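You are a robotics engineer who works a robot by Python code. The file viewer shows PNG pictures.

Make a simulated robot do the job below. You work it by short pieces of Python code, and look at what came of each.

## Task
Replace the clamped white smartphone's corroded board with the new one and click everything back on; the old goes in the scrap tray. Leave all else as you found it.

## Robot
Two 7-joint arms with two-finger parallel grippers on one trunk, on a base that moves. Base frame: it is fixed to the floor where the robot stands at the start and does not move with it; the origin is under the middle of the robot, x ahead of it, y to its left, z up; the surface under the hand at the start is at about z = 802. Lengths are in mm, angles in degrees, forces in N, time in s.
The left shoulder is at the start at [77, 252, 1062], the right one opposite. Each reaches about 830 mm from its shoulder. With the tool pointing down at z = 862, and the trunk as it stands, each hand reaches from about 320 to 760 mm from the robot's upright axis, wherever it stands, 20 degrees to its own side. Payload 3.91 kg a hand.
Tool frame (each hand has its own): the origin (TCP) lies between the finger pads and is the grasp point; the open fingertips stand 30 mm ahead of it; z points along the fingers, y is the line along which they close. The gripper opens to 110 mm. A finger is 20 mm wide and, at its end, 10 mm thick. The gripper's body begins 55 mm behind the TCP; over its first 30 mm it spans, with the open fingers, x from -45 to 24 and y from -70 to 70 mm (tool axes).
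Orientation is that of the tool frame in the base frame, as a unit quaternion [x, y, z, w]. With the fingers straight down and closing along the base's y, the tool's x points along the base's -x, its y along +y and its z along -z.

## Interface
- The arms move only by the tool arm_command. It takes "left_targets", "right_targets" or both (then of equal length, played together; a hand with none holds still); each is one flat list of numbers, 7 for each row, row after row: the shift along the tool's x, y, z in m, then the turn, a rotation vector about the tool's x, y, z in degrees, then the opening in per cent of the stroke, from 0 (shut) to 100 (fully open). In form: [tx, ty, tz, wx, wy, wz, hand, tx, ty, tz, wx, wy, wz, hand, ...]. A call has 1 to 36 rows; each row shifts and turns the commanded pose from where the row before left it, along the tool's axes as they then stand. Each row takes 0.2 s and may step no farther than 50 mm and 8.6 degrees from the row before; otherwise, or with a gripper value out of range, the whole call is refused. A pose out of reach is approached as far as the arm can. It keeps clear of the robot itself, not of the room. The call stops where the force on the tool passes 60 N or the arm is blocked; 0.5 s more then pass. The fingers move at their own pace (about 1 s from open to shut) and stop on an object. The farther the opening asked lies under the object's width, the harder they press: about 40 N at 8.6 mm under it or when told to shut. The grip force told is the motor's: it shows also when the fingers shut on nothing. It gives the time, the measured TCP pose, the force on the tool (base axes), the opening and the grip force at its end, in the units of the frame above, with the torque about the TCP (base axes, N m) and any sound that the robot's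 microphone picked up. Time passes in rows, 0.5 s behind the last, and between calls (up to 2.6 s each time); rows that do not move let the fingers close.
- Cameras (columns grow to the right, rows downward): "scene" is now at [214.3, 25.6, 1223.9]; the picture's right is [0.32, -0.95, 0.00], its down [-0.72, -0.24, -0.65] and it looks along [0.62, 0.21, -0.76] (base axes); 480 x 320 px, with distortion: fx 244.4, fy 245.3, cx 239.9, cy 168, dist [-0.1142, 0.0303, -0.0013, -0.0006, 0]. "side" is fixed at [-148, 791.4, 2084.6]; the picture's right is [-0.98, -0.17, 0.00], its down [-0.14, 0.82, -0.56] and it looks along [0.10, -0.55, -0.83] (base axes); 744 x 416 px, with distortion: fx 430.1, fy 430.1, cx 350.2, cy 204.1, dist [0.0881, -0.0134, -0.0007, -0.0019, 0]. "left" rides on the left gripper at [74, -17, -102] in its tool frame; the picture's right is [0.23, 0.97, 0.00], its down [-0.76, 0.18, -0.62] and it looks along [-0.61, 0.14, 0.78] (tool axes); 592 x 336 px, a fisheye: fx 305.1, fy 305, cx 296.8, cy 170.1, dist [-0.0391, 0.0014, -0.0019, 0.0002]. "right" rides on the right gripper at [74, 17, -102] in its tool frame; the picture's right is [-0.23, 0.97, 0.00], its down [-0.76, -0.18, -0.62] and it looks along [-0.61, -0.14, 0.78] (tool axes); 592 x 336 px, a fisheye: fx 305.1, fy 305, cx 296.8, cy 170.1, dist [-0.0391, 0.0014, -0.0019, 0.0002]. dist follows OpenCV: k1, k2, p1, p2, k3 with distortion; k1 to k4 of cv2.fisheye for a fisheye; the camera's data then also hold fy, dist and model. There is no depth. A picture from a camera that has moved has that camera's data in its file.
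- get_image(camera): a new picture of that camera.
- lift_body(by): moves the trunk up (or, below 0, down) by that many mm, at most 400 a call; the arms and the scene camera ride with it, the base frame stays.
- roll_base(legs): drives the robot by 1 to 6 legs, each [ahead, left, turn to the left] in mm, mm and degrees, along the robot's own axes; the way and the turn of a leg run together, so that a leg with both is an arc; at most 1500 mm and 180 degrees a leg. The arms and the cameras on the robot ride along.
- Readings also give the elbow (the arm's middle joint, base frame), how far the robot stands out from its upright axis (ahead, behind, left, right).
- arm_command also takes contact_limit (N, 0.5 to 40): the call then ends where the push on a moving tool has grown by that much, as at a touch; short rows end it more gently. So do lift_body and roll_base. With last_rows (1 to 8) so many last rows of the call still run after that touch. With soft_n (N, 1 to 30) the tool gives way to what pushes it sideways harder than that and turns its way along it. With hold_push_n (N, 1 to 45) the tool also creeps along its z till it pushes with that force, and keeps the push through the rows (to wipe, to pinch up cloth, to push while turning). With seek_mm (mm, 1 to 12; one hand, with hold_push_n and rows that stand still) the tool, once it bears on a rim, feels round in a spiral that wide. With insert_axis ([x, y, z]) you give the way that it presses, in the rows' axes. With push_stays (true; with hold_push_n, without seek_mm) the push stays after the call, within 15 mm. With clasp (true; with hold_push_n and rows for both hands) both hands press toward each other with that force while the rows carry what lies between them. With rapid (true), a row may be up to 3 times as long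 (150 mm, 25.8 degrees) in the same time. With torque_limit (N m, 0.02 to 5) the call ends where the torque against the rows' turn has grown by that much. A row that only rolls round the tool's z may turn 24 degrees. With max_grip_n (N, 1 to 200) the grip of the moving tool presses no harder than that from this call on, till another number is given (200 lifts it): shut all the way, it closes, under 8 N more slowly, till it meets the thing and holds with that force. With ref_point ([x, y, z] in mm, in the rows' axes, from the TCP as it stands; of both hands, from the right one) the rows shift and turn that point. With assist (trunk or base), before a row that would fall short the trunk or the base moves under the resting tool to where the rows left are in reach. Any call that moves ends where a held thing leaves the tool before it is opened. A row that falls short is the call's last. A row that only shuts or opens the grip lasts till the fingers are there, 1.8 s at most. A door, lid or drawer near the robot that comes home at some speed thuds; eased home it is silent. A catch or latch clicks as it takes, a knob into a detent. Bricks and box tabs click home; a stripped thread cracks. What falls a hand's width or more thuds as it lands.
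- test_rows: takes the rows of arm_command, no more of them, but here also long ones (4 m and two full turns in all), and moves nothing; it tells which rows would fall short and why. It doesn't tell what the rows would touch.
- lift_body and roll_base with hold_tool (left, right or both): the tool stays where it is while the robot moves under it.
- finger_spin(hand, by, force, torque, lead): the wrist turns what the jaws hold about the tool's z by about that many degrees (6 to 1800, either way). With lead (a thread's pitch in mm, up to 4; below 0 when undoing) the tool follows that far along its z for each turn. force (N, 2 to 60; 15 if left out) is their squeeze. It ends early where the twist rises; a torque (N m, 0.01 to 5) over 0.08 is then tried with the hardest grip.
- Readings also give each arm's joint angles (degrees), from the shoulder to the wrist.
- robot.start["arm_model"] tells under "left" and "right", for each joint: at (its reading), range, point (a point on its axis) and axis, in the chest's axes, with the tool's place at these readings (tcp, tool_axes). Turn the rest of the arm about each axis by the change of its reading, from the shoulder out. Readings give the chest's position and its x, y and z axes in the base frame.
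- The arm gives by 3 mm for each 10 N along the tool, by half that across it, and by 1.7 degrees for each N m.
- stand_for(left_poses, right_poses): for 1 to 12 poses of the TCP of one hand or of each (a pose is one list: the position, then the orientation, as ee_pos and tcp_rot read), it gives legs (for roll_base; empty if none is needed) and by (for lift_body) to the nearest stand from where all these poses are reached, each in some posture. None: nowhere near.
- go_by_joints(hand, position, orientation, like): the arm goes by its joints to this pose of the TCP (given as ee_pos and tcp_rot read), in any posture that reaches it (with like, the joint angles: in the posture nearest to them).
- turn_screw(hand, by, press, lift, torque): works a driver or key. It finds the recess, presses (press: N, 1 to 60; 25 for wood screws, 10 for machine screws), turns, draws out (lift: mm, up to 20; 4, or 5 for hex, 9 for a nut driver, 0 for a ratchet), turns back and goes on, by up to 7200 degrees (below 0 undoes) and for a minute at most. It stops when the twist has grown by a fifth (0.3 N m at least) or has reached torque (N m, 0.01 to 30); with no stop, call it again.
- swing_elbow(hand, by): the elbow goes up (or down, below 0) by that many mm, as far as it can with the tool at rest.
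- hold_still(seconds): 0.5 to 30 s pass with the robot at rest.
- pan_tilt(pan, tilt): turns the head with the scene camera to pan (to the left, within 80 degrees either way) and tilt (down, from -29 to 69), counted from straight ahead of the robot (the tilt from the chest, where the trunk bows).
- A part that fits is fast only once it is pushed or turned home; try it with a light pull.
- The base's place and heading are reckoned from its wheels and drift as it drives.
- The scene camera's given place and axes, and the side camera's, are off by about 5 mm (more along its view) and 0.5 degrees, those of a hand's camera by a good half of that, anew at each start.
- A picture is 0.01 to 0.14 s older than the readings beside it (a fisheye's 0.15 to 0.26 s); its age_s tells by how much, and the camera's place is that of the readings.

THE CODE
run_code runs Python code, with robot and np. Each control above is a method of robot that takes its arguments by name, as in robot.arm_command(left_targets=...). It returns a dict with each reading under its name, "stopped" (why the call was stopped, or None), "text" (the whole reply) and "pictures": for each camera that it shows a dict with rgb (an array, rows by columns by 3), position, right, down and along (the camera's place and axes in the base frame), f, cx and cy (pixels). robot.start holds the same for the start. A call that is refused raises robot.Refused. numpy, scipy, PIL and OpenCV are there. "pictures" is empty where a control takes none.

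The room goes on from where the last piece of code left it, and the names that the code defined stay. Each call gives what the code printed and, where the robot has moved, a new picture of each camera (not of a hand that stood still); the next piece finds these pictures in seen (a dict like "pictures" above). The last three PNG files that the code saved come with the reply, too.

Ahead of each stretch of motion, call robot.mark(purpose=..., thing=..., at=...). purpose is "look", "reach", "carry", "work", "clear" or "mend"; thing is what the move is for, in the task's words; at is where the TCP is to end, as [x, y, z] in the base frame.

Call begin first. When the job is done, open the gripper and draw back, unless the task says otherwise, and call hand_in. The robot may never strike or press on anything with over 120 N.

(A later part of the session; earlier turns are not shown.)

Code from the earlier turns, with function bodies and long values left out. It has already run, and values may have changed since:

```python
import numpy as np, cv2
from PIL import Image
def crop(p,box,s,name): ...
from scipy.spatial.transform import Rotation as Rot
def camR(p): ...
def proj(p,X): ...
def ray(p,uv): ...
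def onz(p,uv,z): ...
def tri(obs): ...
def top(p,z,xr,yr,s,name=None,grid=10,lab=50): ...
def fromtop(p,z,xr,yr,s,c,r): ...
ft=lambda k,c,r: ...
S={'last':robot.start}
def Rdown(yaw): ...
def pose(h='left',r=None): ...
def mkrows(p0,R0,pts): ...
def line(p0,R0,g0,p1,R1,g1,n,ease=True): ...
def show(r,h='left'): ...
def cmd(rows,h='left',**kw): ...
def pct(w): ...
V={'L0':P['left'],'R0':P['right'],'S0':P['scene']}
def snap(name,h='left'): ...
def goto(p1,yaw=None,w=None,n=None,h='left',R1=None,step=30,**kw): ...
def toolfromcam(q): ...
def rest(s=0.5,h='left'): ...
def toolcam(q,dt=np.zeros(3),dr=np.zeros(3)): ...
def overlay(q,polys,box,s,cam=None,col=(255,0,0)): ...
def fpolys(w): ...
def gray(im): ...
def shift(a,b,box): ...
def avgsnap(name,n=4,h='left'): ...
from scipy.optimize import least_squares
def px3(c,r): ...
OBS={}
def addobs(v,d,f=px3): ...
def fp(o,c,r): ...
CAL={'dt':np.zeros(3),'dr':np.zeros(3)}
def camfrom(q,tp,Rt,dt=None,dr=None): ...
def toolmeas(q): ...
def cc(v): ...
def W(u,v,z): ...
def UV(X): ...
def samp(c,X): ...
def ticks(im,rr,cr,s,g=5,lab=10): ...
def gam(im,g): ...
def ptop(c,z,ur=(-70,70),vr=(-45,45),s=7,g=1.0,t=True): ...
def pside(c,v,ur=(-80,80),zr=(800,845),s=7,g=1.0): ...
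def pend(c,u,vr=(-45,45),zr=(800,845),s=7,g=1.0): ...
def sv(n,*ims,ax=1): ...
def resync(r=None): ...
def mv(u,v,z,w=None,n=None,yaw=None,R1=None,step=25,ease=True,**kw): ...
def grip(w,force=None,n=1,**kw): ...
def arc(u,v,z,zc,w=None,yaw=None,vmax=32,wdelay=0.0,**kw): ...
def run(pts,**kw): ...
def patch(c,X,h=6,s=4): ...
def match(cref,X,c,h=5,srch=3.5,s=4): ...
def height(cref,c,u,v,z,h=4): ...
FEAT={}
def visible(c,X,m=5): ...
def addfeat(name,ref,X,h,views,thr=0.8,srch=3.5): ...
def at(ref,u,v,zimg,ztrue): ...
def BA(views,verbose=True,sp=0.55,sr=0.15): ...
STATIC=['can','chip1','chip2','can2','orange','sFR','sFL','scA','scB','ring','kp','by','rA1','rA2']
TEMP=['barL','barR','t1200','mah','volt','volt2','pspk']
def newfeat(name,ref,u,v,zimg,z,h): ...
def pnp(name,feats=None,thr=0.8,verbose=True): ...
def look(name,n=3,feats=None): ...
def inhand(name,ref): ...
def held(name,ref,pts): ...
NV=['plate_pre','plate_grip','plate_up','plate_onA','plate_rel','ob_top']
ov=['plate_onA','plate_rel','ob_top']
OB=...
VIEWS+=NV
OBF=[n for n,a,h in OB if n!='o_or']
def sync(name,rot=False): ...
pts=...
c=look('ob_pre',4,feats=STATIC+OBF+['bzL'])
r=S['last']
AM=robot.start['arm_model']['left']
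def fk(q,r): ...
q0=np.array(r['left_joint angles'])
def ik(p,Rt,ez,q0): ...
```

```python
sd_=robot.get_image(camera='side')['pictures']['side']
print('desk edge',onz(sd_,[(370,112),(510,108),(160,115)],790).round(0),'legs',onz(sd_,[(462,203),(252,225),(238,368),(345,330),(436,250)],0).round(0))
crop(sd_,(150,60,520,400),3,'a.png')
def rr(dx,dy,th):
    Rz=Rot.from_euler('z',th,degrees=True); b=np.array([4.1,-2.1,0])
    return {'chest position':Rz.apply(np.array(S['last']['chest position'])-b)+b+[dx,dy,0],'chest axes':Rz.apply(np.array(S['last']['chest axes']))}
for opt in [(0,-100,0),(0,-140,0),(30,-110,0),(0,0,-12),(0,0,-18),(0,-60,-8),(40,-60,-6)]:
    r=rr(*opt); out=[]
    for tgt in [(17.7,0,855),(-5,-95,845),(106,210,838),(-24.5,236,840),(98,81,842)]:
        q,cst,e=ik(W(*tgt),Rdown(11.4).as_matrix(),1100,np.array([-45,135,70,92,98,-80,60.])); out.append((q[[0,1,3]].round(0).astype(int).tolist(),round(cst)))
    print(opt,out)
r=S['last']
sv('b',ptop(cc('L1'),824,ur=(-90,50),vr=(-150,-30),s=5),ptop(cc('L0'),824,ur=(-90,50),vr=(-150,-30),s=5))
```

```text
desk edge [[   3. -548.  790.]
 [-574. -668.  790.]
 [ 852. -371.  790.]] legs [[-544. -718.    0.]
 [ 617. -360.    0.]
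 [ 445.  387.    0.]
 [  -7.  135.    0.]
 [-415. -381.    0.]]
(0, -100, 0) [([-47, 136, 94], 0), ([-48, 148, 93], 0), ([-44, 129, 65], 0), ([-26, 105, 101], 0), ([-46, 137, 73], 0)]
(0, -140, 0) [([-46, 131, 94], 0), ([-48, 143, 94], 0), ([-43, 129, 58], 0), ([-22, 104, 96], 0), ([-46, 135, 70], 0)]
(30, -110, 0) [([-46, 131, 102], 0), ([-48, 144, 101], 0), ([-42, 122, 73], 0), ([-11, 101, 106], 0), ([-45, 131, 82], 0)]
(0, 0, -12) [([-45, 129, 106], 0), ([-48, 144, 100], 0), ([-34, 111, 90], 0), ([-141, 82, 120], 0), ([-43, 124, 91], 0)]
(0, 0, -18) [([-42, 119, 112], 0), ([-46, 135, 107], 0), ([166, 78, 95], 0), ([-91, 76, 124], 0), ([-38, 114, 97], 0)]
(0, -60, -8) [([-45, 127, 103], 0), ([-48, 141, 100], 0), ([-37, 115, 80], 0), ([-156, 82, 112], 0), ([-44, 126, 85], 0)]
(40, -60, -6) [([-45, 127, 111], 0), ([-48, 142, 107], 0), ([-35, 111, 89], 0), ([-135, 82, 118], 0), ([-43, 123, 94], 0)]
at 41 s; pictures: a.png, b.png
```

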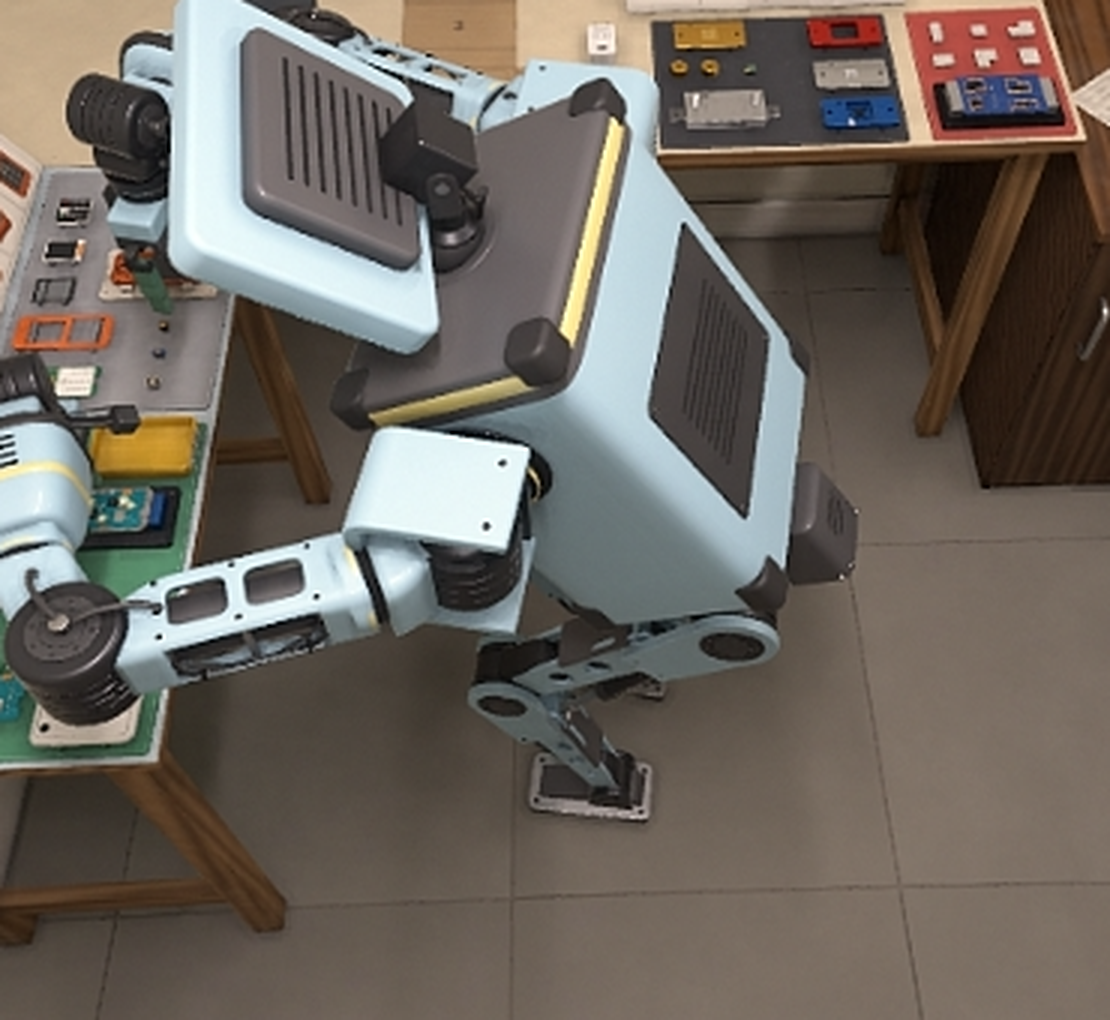

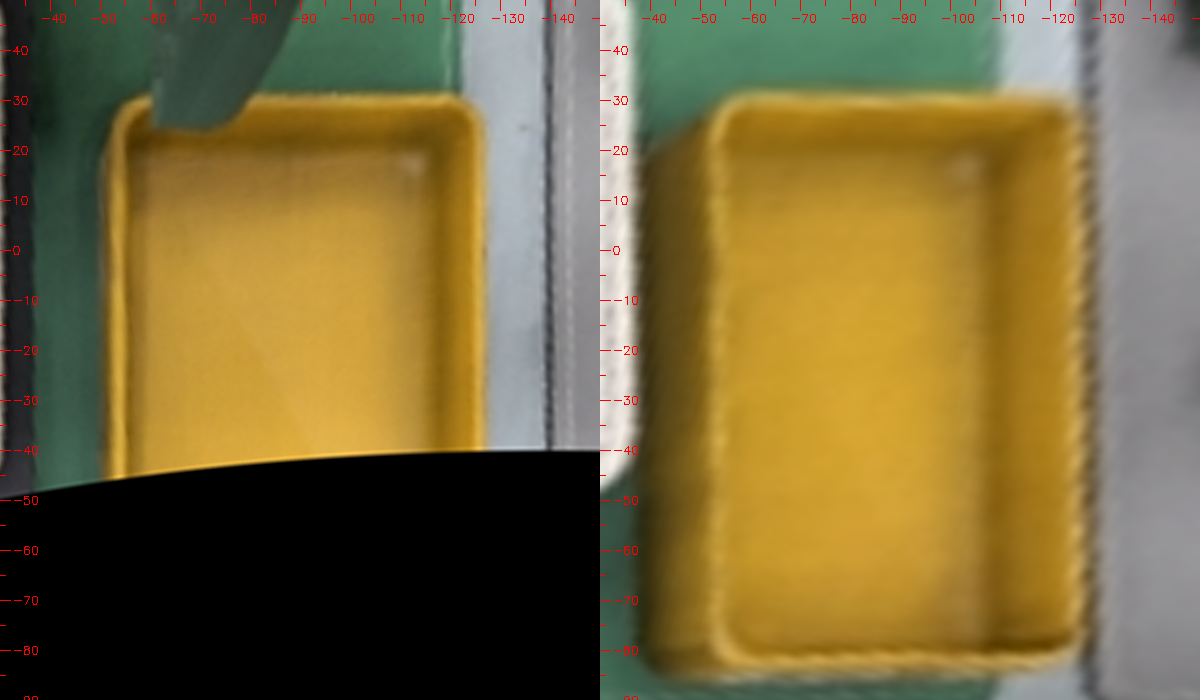

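```python
robot.mark(purpose='reach',thing='corroded board',at=W(17.7,0,856).tolist())
S['cp']=CAL['T']['ob_pre'][0].copy(); S['cR']=Rot.from_matrix(CAL['T']['ob_pre'][1])
r=mv(14,2,874,n=2)
r=robot.roll_base(legs=[[20,-125,0]],hold_tool='left'); S['last']=r; show(r)
print(r['robot x, y, heading'],r['left_joint angles'],r['left_elbow'],r['right_ee_pos'])
avgsnap('after_step',4); c=cc('after_step')
sv('a',ptop(c,828,ur=(-56,70),vr=(-45,45),s=8,g=0.7))
```

```text
t 41.4 pos [550.6 156.8 873.6] yaw 11.25 zaxis [ 0.003  -0.0098 -0.9999] F [1.0, 0.3, -0.2] T [0.0, 0.01, -0.01] w 53.8 gf 0.1 stop None
   ["left joints allow a turn about the tool's z of: [240.0, -100.0]"]
   uvz [ 13.4   1.5 873.6] cmd [ 14.   2. 874.]
t 44.6 pos [549.3 156.2 871.2] yaw 11.36 zaxis [ 0.0004 -0.004  -1.    ] F [-0.1, 0.3, 0.9] T [-0.02, 0.05, 0.02] w 53.8 gf 0.1 stop None
[18.2, -126.9, 0.0] [-54.3, 128.3, 85.6, 100.7, 91.8, -87.8, 60.2] [326.9, 369.2, 1072.8] [500.9, -200.0, 1013.8]
at 45 s; pictures: scene, right, left, side, a.png
```

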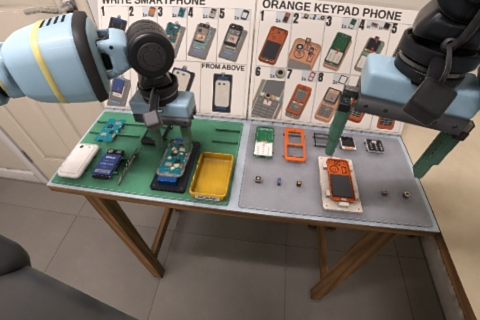

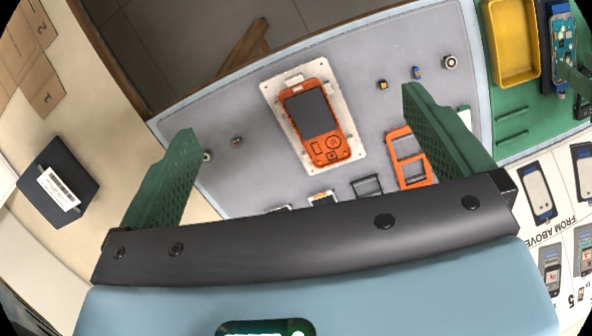

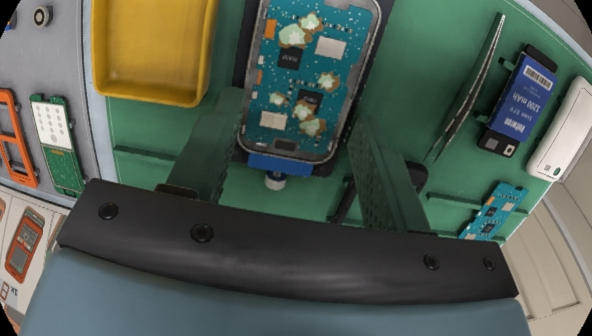

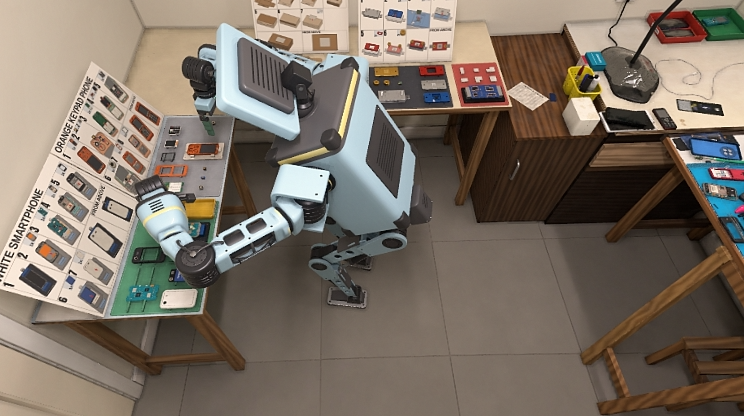

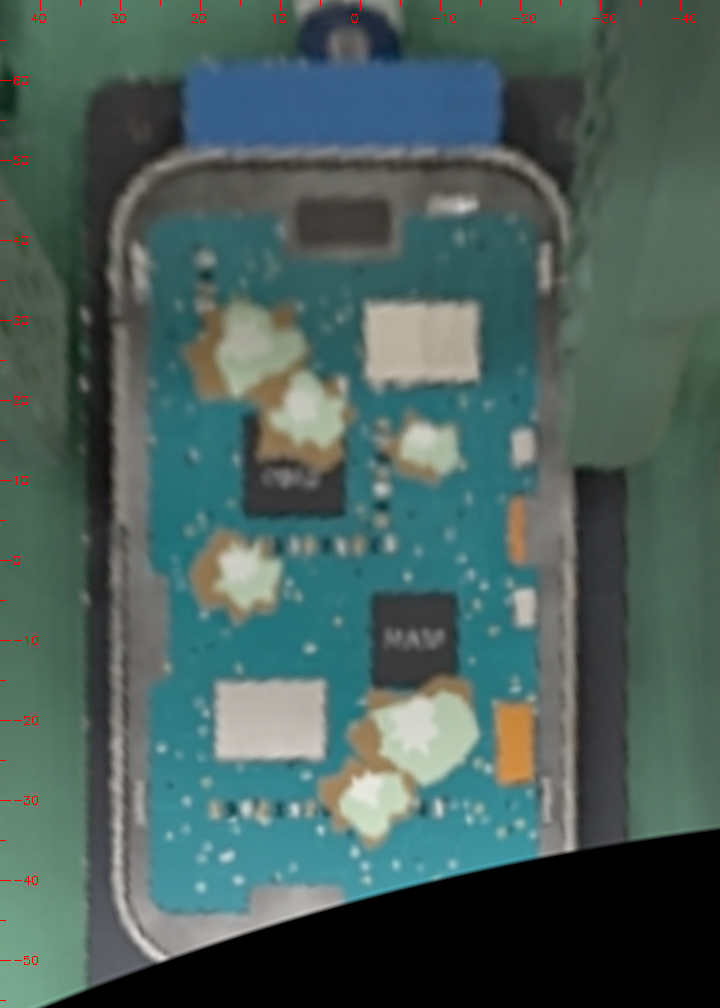

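```python
ODO={'t':np.zeros(3),'R':Rot.identity()}
_pose0=pose; _avg0=avgsnap
def pose(h='left',r=None):
    p,R=_pose0(h,r); return ODO['R'].apply(p)+ODO['t'],ODO['R']*R
def avgsnap(name,n=4,h='left'):
    p,sd=_avg0(name,n,h)
    p['position']=ODO['R'].apply(p['position'])+ODO['t']
    for k in ('right','down','along'): p[k]=ODO['R'].apply(p[k])
    return p,sd
def pnp(name,feats=None,thr=0.8,verbose=True,sp=0.8,sr=(0.15,0.15,0.15)):
    q=V[name]; tp,Rt=toolmeas(q); tp=0.5*(tp+q['tp']); c=camfrom(q,tp,Rt); Xs=[];ps=[];ns=[]
    for k in (feats or STATIC+TEMP):
        f=FEAT[k]
        if not visible(c,f['X']): continue
        p,s_,d=match(cc(f['ref']),f['X'],c,f['h'],4)
        if p is not None and s_>thr: Xs.append(f['X']);ps.append(p);ns.append(k);OBS[(name,k)]=p
    Xs=np.array(Xs).reshape(-1,3);ps=np.array(ps).reshape(-1,2)
    def res(x):
        c=camfrom(q,tp+x[:3],Rot.from_rotvec(x[3:]).as_matrix()@Rt)
        return np.r_[x[:3]/sp,x[3:]/np.radians(sr),((proj(c,Xs)-ps)/0.22).ravel()]
    s=least_squares(res,np.zeros(6),loss='soft_l1',x_scale='jac'); x=s.x
    T=(tp+x[:3],Rot.from_rotvec(x[3:]).as_matrix()@Rt); CAL['T'][name]=T
    sd=np.sqrt(np.diag(np.linalg.inv(s.jac.T@s.jac)))
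    e=np.linalg.norm(res(x)[6:].reshape(-1,2),axis=1)*0.22
    if verbose: print('  PNP',name,UV(T[0]).round(2),'sd',sd[:3].round(2),'yaw %.2f'%np.degrees(np.arctan2(-T[1][1,0],-T[1][0,0])),'tilt',T[1][:2,2].round(4),len(ns),'bad',[(a,round(b,1)) for a,b in zip(ns,e) if b>0.6],'vs reading',x[:3].round(1),np.degrees(x[3:]).round(2))
    q['dx']=x
    return cc(name)
def run(pts,**kw):
    p0,R0=S['cp'],S['cR']
    r=cmd(mkrows(p0,R0,pts),**kw)
    S['cp'],S['cR'],S['g']=np.array(pts[-1][0],float),pts[-1][1],pts[-1][2]
    m=pose('left',r)[0]
    if r['stopped'] or 'out of reach' in r['text']:
        best=None; prev=p0
        for p,R,g in pts:
            d=np.asarray(p)-prev; t=np.clip((m-prev)@d/max(d@d,1e-9),0,1); x=prev+t*d
            if best is None or np.linalg.norm(x-m)<best[0]: best=(np.linalg.norm(x-m),x,R,g)
            prev=np.asarray(p)
        if best[0]<3: S['cp'],S['cR']=best[1],best[2]
        else: resync(r); print('RESYNC')
    print('   uvz',UV(m).round(1),'cmd',UV(S['cp']).round(1),'q',r['left_joint angles'])
    return r
c=pnp('after_step',STATIC+OBF+['bzL'],sp=5,sr=(0.2,0.2,1.0))
```

```text
PNP after_step [ 14.63   1.88 873.18] sd [0.09 0.06 0.13] yaw 11.30 tilt [-0.0004 -0.0023] 14 bad [] vs reading [ 1.4 -0.4  0.9] [ 0.03 -0.02 -0.08]
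at 45 s; pictures: none, as the robot has not moved
```

```python
sync('after_step'); S['cR']=Rdown(11.33)
R_=Rdown(11.4); g=pct(53.5)
pts=line(S['cp'],S['cR'],S['g'],W(17.7,0,860),R_,g,3)+line(W(17.7,0,860),R_,g,W(17.7,0,852.5),R_,g,8,False)
r=run(pts,contact_limit=2)
c=look('ob_pre2',4,feats=STATIC+OBF+['bzL'])
sv('a',ptop(c,827,ur=(-40,56),vr=(-40,40),s=10,g=0.7))
```

```text
t 47.2 pos [553.6 156.9 854.4] yaw 11.36 zaxis [ 0.0004 -0.004  -1.    ] F [1.0, 0.3, -0.5] T [-0.01, 0.0, 0.03] w 53.8 gf 0.1 stop stopped in row 10 (left hand): the force on the tool changed by as much as was asked; the commanded pose now lies on the row's line, as far along as the tool got
   ["left joints allow a turn about the tool's z of: [230.0, -110.0]", "stopped in row 10 (left hand): the force on the tool changed by as much as was asked; the commanded pose now lies on the row's line, as far along as the tool got"]
   uvz [ 16.4   1.  854.4] cmd [ 17.7  -0.  854.4] q [-50.6, 129.6, 77.2, 99.7, 93.3, -82.0, 59.8]
  PNP ob_pre2 [ 17.36   0.5  855.57] sd [0.06 0.05 0.11] yaw 11.30 tilt [-0.0001 -0.002 ] 13 bad [('bzL', np.float64(0.7))] vs reading [ 0.3  0.3 -0.1] [-0.02  0.08 -0.05]
at 47 s; pictures: scene, left, side, a.png
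```

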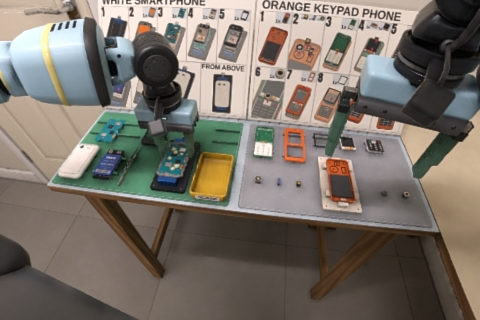

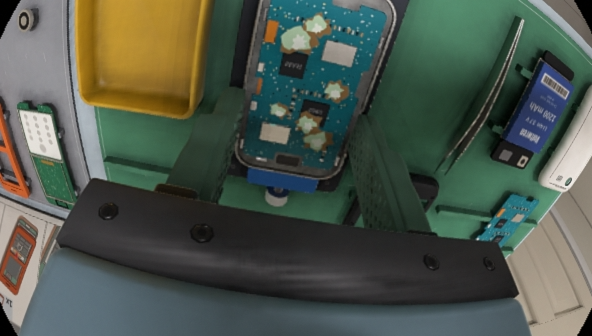

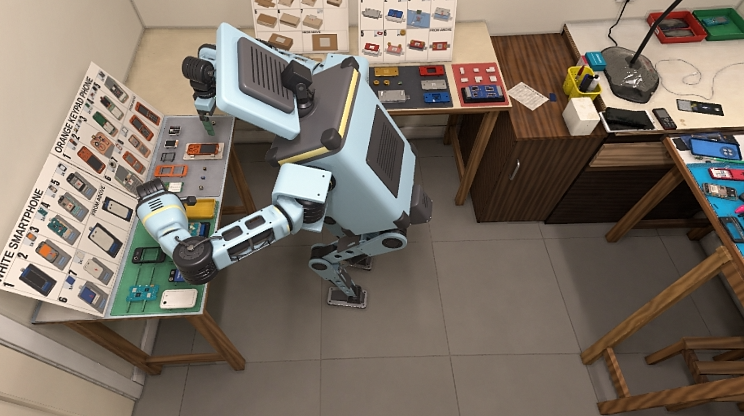

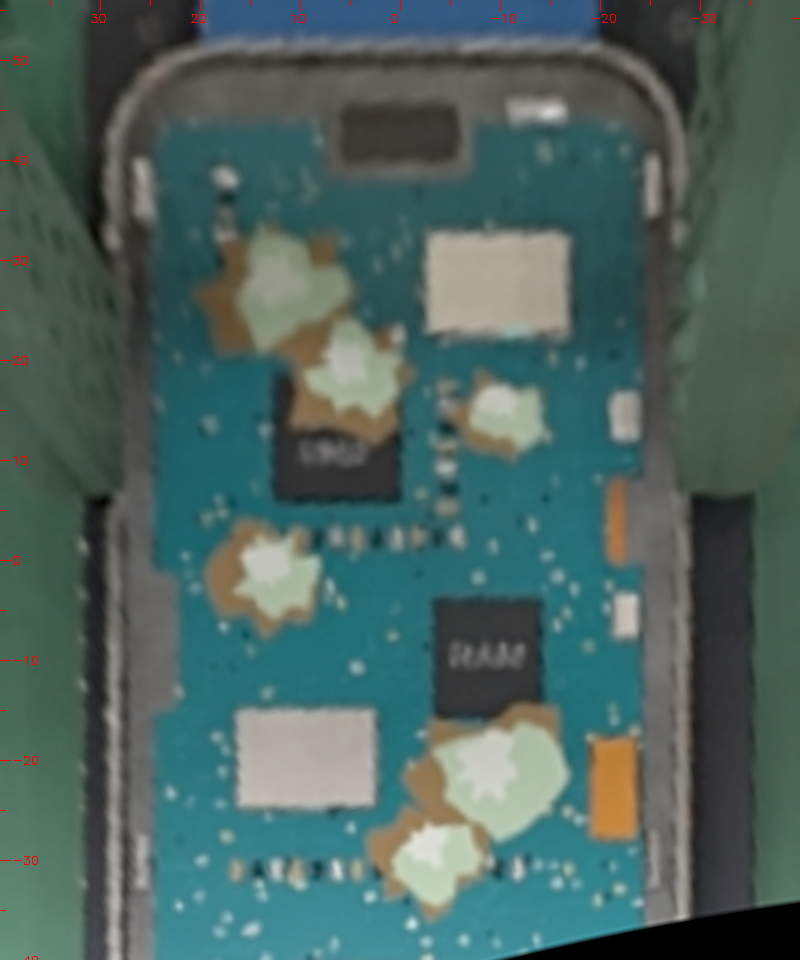

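```python
S['cp']=W(17.7,0,855.5)
r=grip(0,22)
c=look('ob_grip',4,feats=STATIC+OBF+['bzL'])
sv('a',ptop(c,827,ur=(-40,56),vr=(-40,40),s=10,g=0.7))
```

```text
t 47.9 pos [553.6 156.9 854.4] yaw 11.36 zaxis [ 0.0004 -0.004  -1.    ] F [0.4, 0.2, -0.6] T [0.05, -0.02, 0.04] w 48.4 gf 18.8 stop None
   ["left joints allow a turn about the tool's z of: [230.0, -110.0]"]
   uvz [ 16.4   1.  854.4] cmd [ 17.7  -0.  855.5] q [-50.7, 129.5, 77.2, 99.8, 93.3, -82.0, 59.8]
  PNP ob_grip [ 17.37   0.54 855.6 ] sd [0.06 0.05 0.11] yaw 11.31 tilt [-0.     -0.0023] 13 bad [] vs reading [ 0.3  0.3 -0.1] [-0.03  0.08 -0.04]
at 48 s; pictures: scene, left, side, a.png
```

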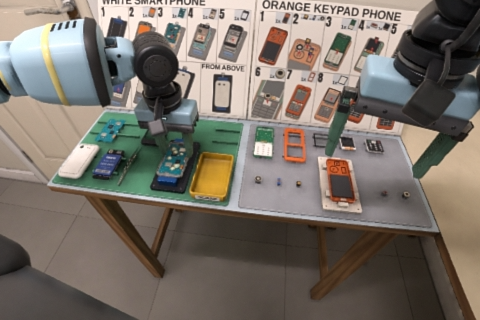

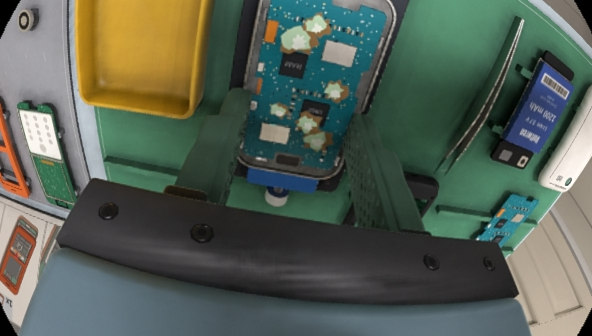

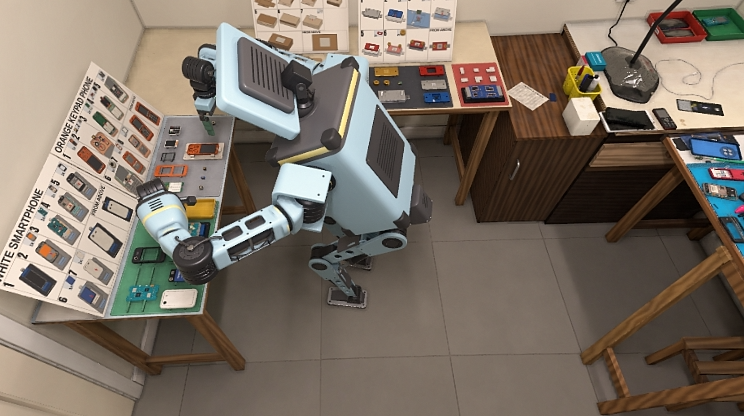

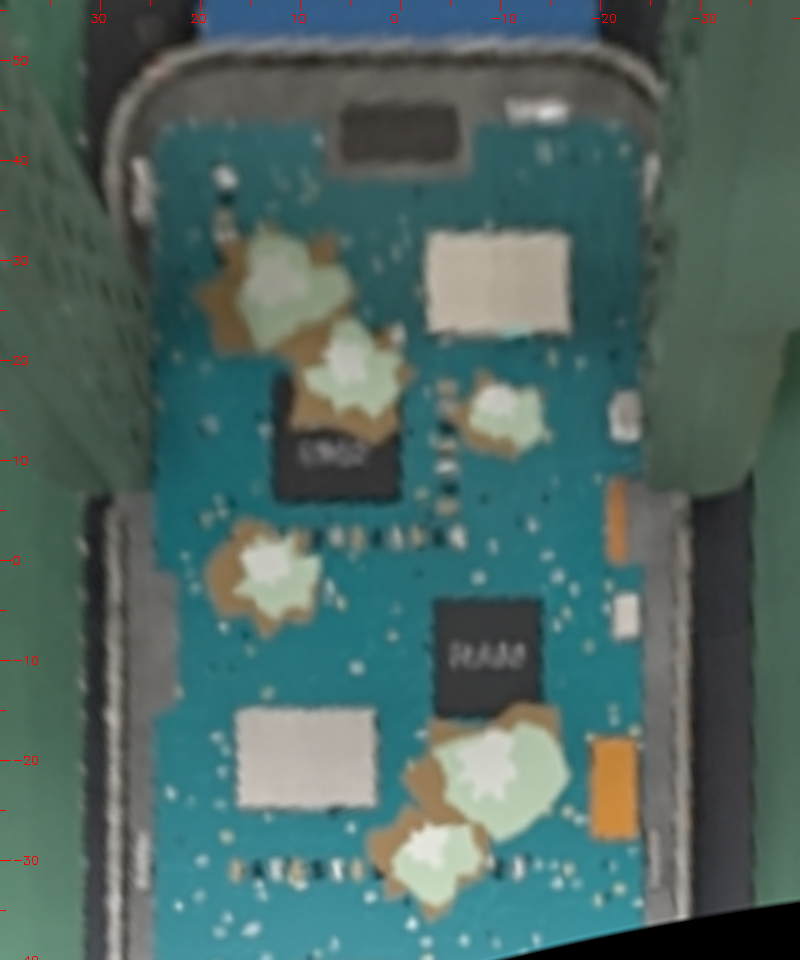

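```python
robot.mark(purpose='work',thing='corroded board: pull it out',at=W(17.7,0,872).tolist())
r=mv(17.7,0,872,n=8,ease=False,contact_limit=22)
c=look('ob_up',3,feats=STATIC)
OBP=[(-20,9.2,828,7),(-8,-9,828,5.5),(27,-10,828,7),(25,12,828,6)]
held('ob_up','ob_grip',OBP)
im=Image.fromarray(gam(c['rgb'],0.7)).crop((200,0,420,200)).resize((1100,1000),Image.BICUBIC); im.save('c.png')
tgt=[(W(-8,-89.5,872),Rdown(11.4),0),(W(-8,-89.5,856),Rdown(11.4),0)]
print(robot.test_rows(left_targets=mkrows(S['cp'],S['cR'],tgt))['text'])
```

```text
t 49.9 pos [552.4 155.6 871.6] yaw 11.36 zaxis [ 0.0004 -0.004  -1.    ] F [-0.7, -0.3, -0.2] T [-0.01, -0.02, -0.01] w 48.3 gf 19.8 stop None
   ["left joints allow a turn about the tool's z of: [230.0, -110.0]", 'heard: pop']
   uvz [ 15.   -0.1 871.6] cmd [ 17.7  -0.  872. ] q [-48.8, 129.4, 77.5, 99.9, 94.7, -83.5, 59.7]
  PNP ob_up [ 17.47   0.69 872.  ] sd [0.16 0.47 0.16] yaw 11.30 tilt [ 0.0005 -0.0029] 6 bad [] vs reading [1.6 1.  0. ] [-0.02 -0.04  0.02]
   held ((-20, 9.2), [-0.01, -0.01], 1.0)
   held ((-8, -9), [0.0, -0.01], 1.0)
   held ((27, -10), [0.02, 0.05], 0.98)
   held ((25, 12), [0.01, 0.0], 1.0)
every row is in reach
at 50 s; pictures: scene, left, side, c.png
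```

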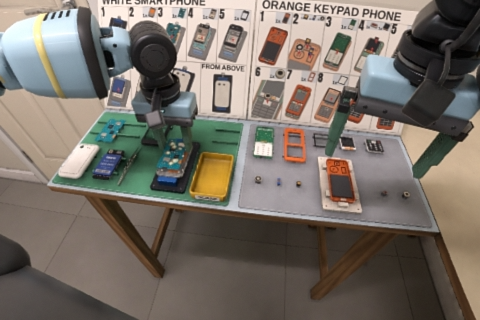

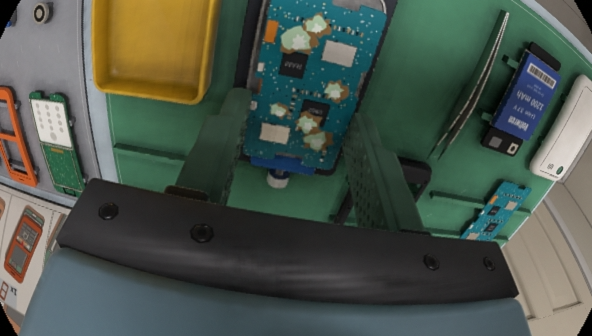

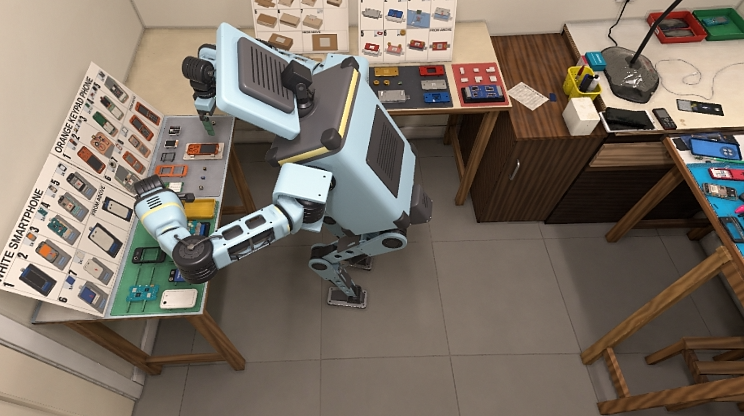

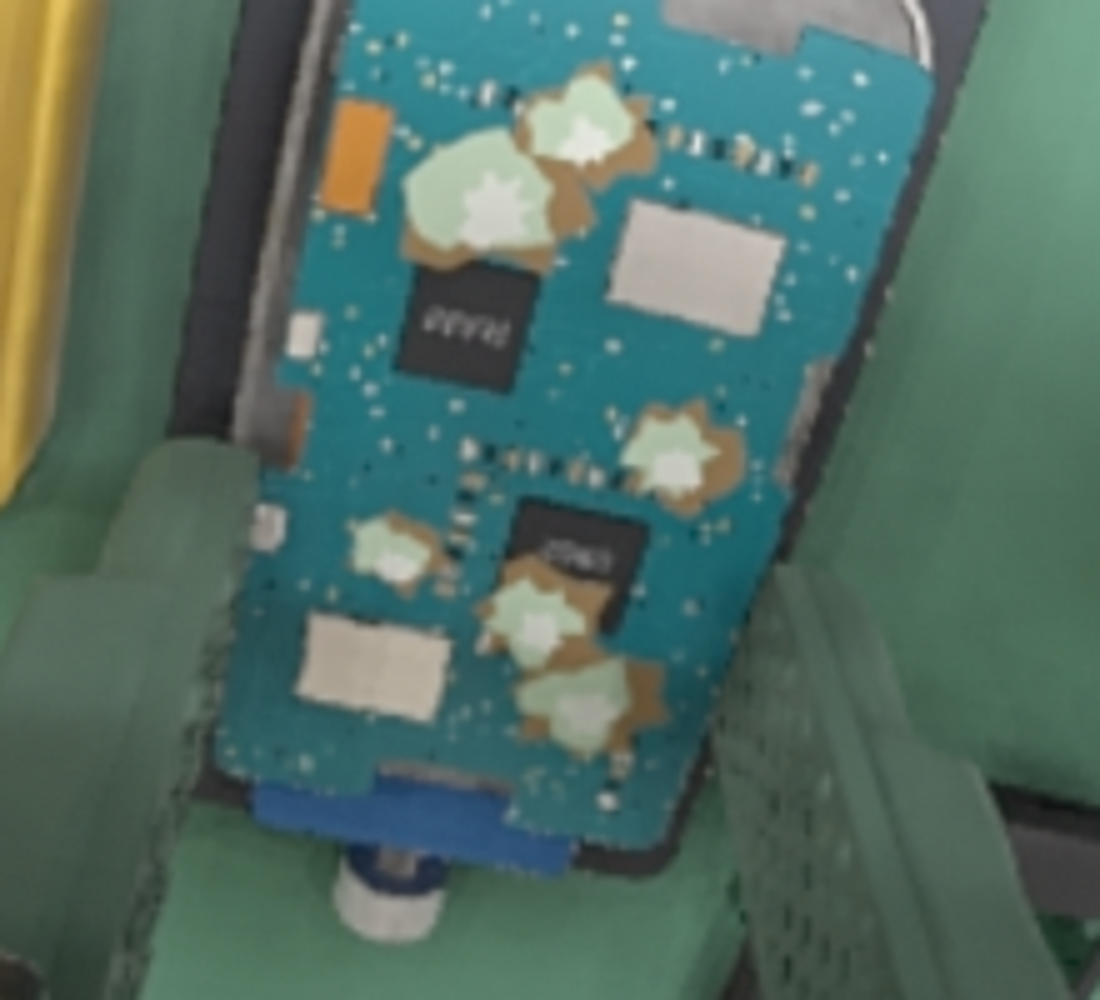

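```python
robot.mark(purpose='carry',thing='corroded board to the scrap tray',at=W(-8,-89.5,856).tolist())
r=arc(-8,-89.5,857,872,vmax=25)
c=look('ob_tray',3,feats=STATIC)
sv('a',ptop(c,825,ur=(-90,60),vr=(-150,40),s=6,g=0.8))
```

```text
t 51.4 pos [545.4  63.7 858.9] yaw 11.36 zaxis [ 0.0004 -0.004  -1.    ] F [0.6, -0.1, -0.7] T [-0.03, -0.02, 0.01] w 48.3 gf 19.8 stop None
   ["left joints allow a turn about the tool's z of: [240.0, -100.0]"]
   uvz [-10.1 -88.8 858.9] cmd [ -8.  -89.5 857. ] q [-50.3, 141.0, 77.3, 100.8, 94.3, -81.0, 72.1]
  PNP ob_tray [ -8.29 -88.59 860.49] sd [0.2  0.28 0.18] yaw 11.27 tilt [-0.0015 -0.0004] 3 bad [] vs reading [0.4 0.5 2.5] [-0.03 -0.   -0.11]
at 51 s; pictures: scene, left, side, a.png
```

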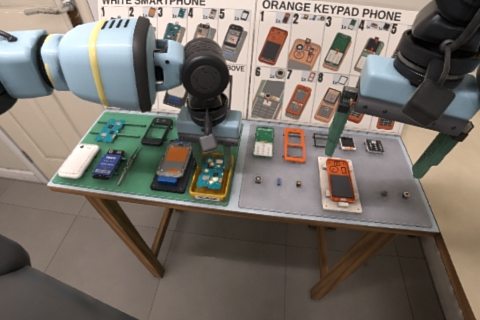

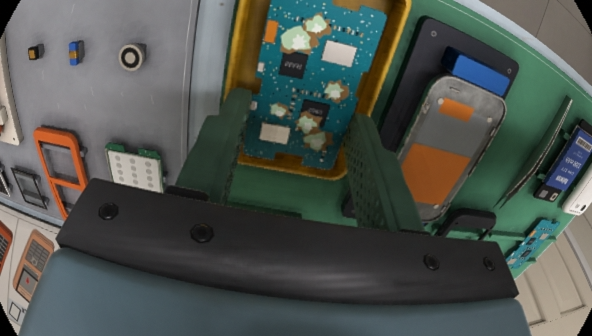

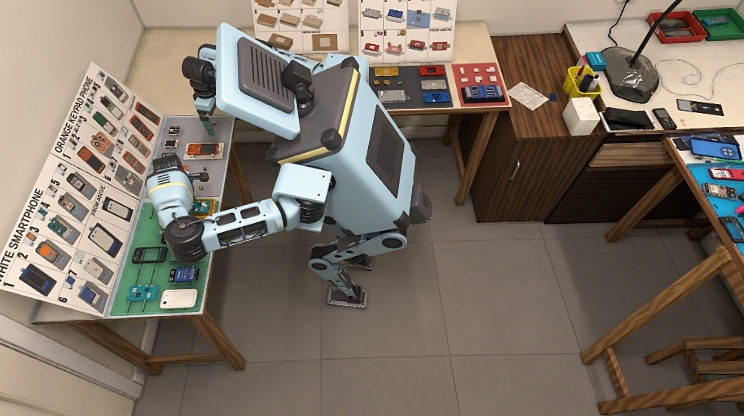

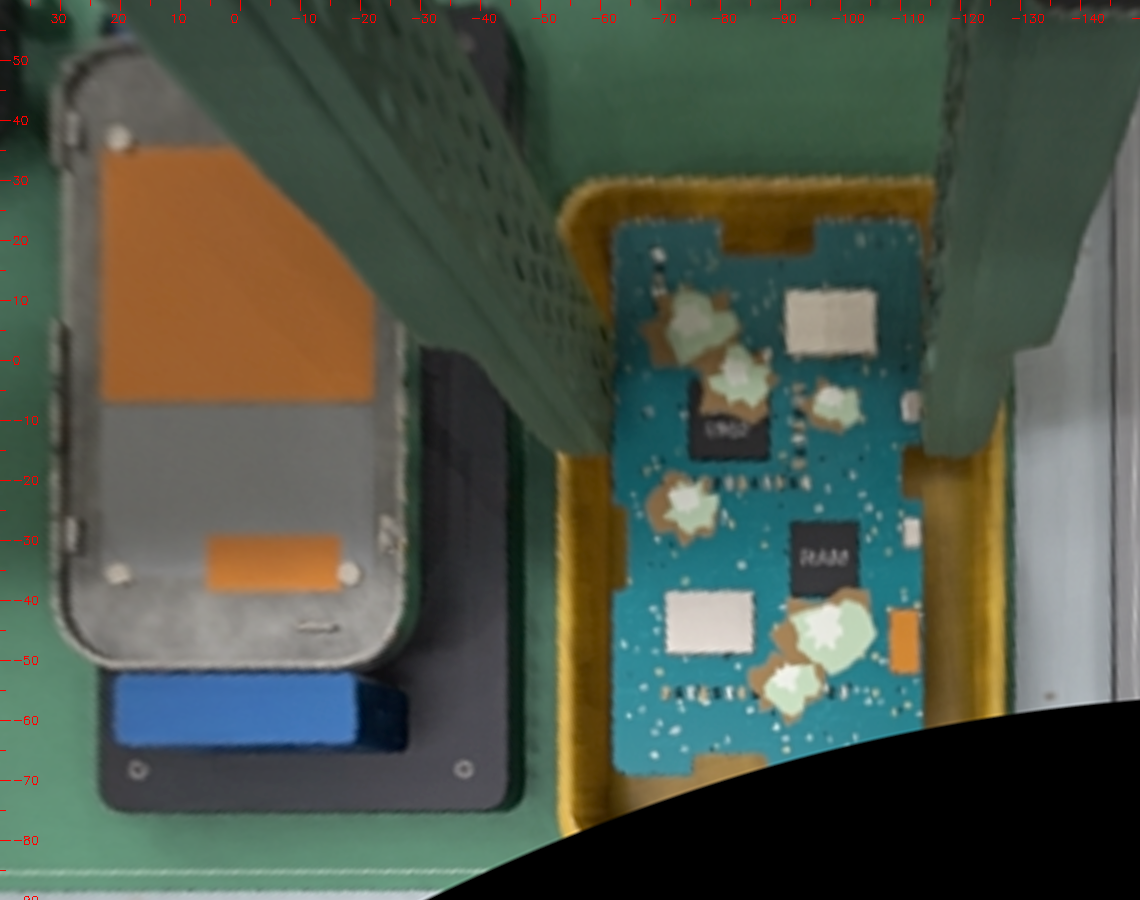

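```python
r=run([(W(-8,-90,854.8),Rdown(11.4),0),(W(-8,-90,854.8),Rdown(11.4),pct(56))])
c=look('ob_dropped',3,feats=STATIC)
sv('a',ptop(c,806,ur=(-90,60),vr=(-150,40),s=6,g=0.8))
```

```text
t 52.0 pos [546.3  63.9 854.9] yaw 11.36 zaxis [ 0.0004 -0.004  -1.    ] F [0.1, 0.3, -0.1] T [0.01, 0.04, -0.01] w 56.1 gf 0.1 stop None
   ["left joints allow a turn about the tool's z of: [240.0, -100.0]"]
   uvz [ -9.1 -88.7 854.9] cmd [ -8.  -90.  854.8] q [-50.5, 141.0, 77.1, 100.7, 94.1, -80.7, 72.0]
  PNP ob_dropped [ -7.43 -89.41 855.66] sd [0.16 0.16 0.13] yaw 11.28 tilt [-0.0012 -0.0027] 6 bad [] vs reading [ 1.5 -0.   0.3] [-0.1   0.14  0.05]
at 52 s; pictures: scene, left, side, a.png
```

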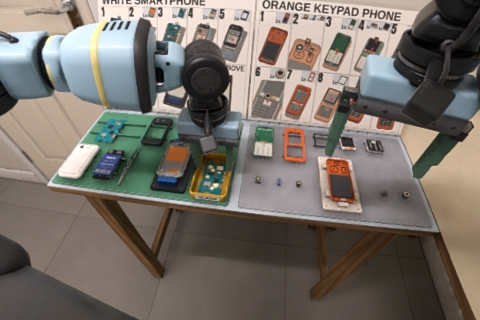

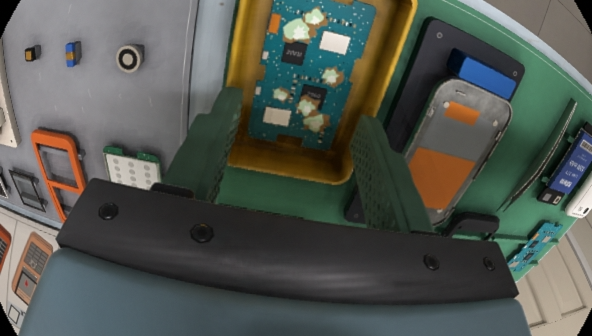

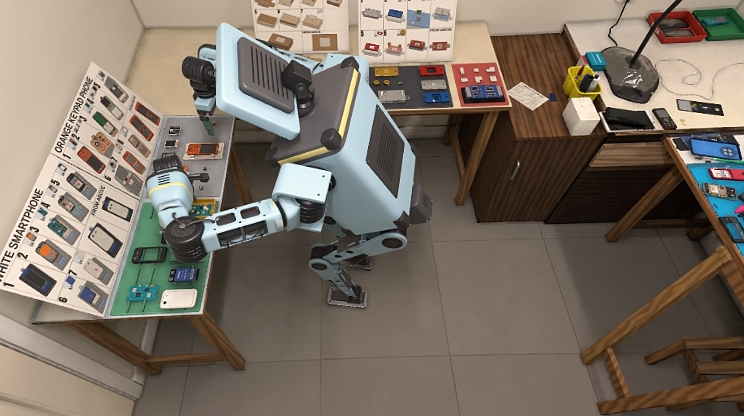

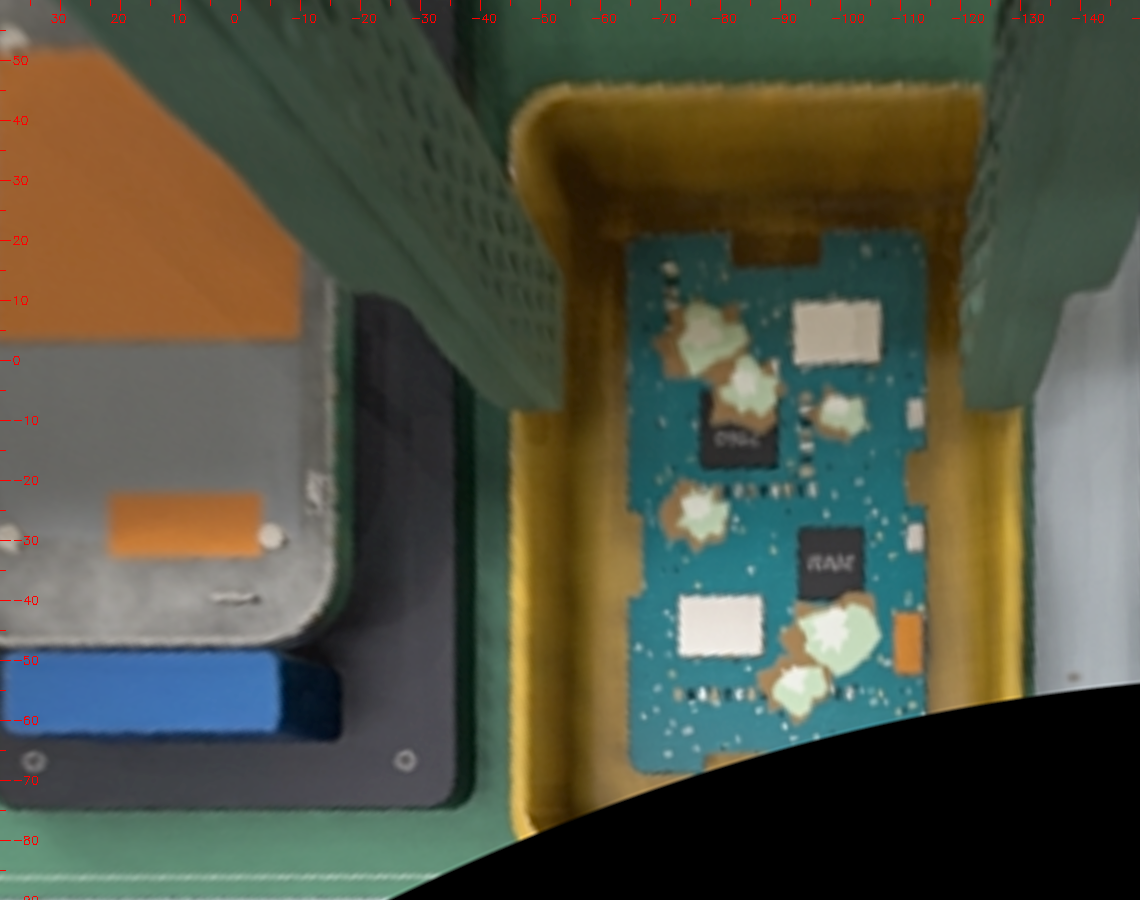

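```python
robot.mark(purpose='reach',thing='new board',at=W(106.1,212.1,838.5).tolist())
p=[(W(-8,-90,875),Rdown(11.4),60),(W(106.1,212.1,875),Rdown(11.4),60),(W(106.1,212.1,838),Rdown(11.4),60)]
print(robot.test_rows(left_targets=mkrows(S['cp'],S['cR'],p))['text'])
r=arc(106.1,212.1,850,878,w=60,vmax=36)
c=look('nb_over',4,feats=STATIC)
sv('a',ptop(c,810.5,ur=(35,145),vr=(170,255),s=9,g=0.8))
```

```text
every row is in reach
t 55.3 pos [597.4 382.9 849.7] yaw 11.25 zaxis [-0.0062  0.0014 -1.    ] F [-0.1, 0.6, -0.2] T [0.02, -0.03, -0.02] w 59.3 gf 0.1 stop None
   ["left joints allow a turn about the tool's z of: [190.0, -150.0]"]
   uvz [104.  213.9 849.7] cmd [106.1 212.1 850. ] q [-51.2, 121.6, 73.6, 67.6, 97.4, -81.8, 19.3]
  PNP nb_over [106.71 212.91 851.88] sd [0.16 0.17 0.39] yaw 11.06 tilt [-0.0044 -0.0036] 6 bad [('chip1', np.float64(0.7))] vs reading [2.  0.  1.9] [-0.16 -0.04 -0.09]
at 55 s; pictures: scene, left, side, a.png
```

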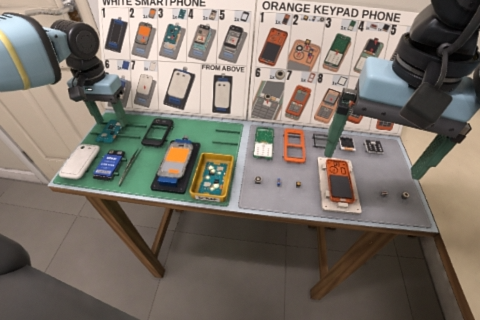

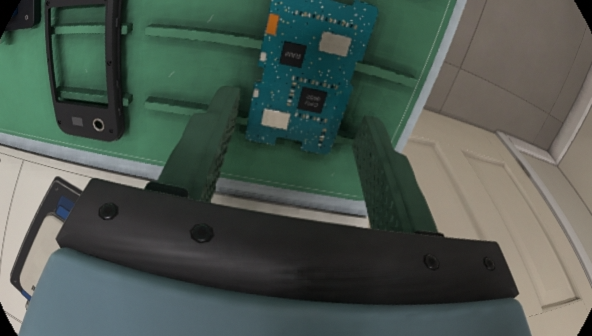

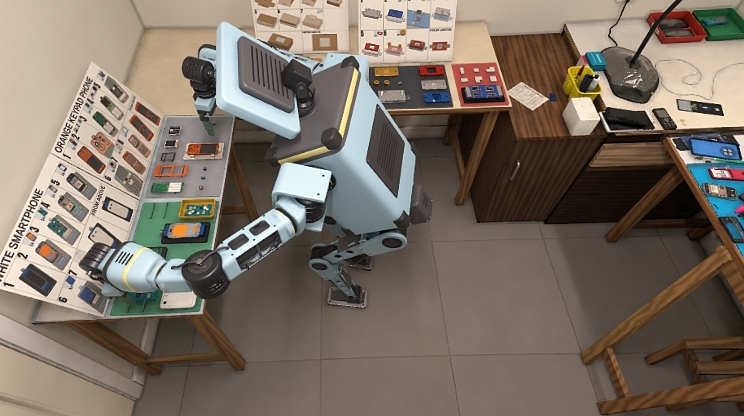

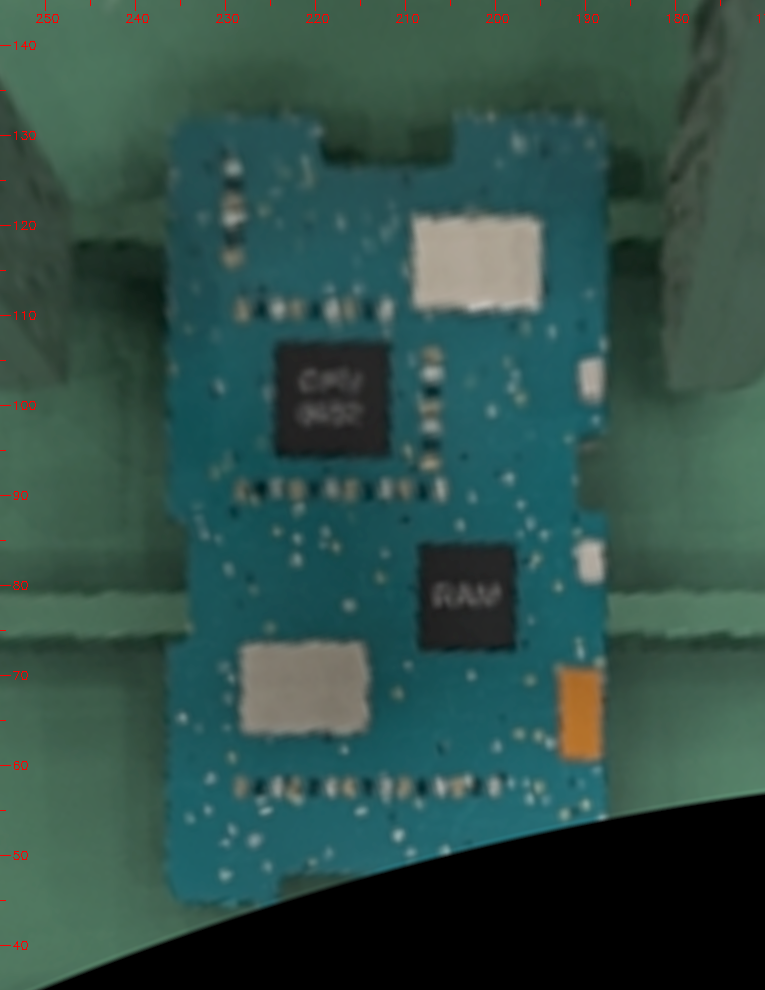

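```python
def relpose(name,ref,pts,T0,sp=2.0,sr=(0.3,0.3,1.5),thr=0.7,verbose=True,it=2):
    """tool pose relative to a part, in the frame in which `ref` saw that part; pts=(u,v,z,h)"""
    q=V[name]; cr=cc(ref); tp,Rt=T0; T=T0
    for _ in range(it):
        c=camfrom(q,*T); Xs=[];ps=[]
        for (u,v,z,h) in pts:
            X=W(u,v,z)
            if not (visible(c,X,4) and visible(cr,X,4)): continue
            p,s_,d=match(cr,X,c,h,4)
            if p is not None and s_>thr: Xs.append(X);ps.append(p)
        Xs=np.array(Xs).reshape(-1,3);ps=np.array(ps).reshape(-1,2)
        def res(x):
            return np.r_[x[:3]/sp,x[3:]/np.radians(sr),((proj(camfrom(q,tp+x[:3],Rot.from_rotvec(x[3:]).as_matrix()@Rt),Xs)-ps)/0.2).ravel()]
        s=least_squares(res,np.zeros(6),loss='soft_l1',x_scale='jac'); x=s.x
        T=(tp+x[:3],Rot.from_rotvec(x[3:]).as_matrix()@Rt)
    sd=np.sqrt(np.diag(np.linalg.inv(s.jac.T@s.jac))); e=np.linalg.norm(res(x)[6:].reshape(-1,2),axis=1)*0.2
    if verbose: print('  REL',name,'vs',ref,UV(T[0]).round(2),'sd',sd[:3].round(2),'yaw %.2f'%np.degrees(np.arctan2(-T[1][1,0],-T[1][0,0])),'tilt',T[1][:2,2].round(4),np.degrees(sd[3:]).round(2),'n',len(Xs),'err',e.round(1).max() if len(e) else None)
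    return T
def ptT(name):
    T=CAL['T'][name]; print('  POSE',name,UV(T[0]).round(2),'yaw %.2f'%np.degrees(np.arctan2(-T[1][1,0],-T[1][0,0])),'tilt',T[1][:2,2].round(4))
BDP=[(-20,9.2,828.2,8),(-6,-9,828.0,4.5),(27,-10,828.2,7),(-23,-21,828.2,3.2),(-31,12,827.8,4),(-38,16,827.6,4),(2,2,827.8,4),(9,-4,827.8,3.5),(-5.7,-21.5,828,2.7),(14,-21.5,828,2.7),(7,9,828,3.5),(-33,-17,827.6,4),(39,-15,827.6,3.5)]
T=CAL['T']['nb_over']; d0=W(88.67,212.0,-17.5)-W(0,0,0)
Tr=relpose('nb_over','ob_grip',BDP,(T[0]-d0,T[1])); ptT('ob_grip'); ptT('nb_over')
```

```text
REL nb_over vs ob_grip [ 18.16   1.08 868.61] sd [0.15 0.2  0.21] yaw 11.21 tilt [-0.0041 -0.0031] [0.28 0.21 0.09] n 12 err 0.8
  POSE ob_grip [ 17.37   0.54 855.6 ] yaw 11.31 tilt [-0.     -0.0023]
  POSE nb_over [106.71 212.91 851.88] yaw 11.06 tilt [-0.0044 -0.0036]
at 55 s; pictures: none, as the robot has not moved
```

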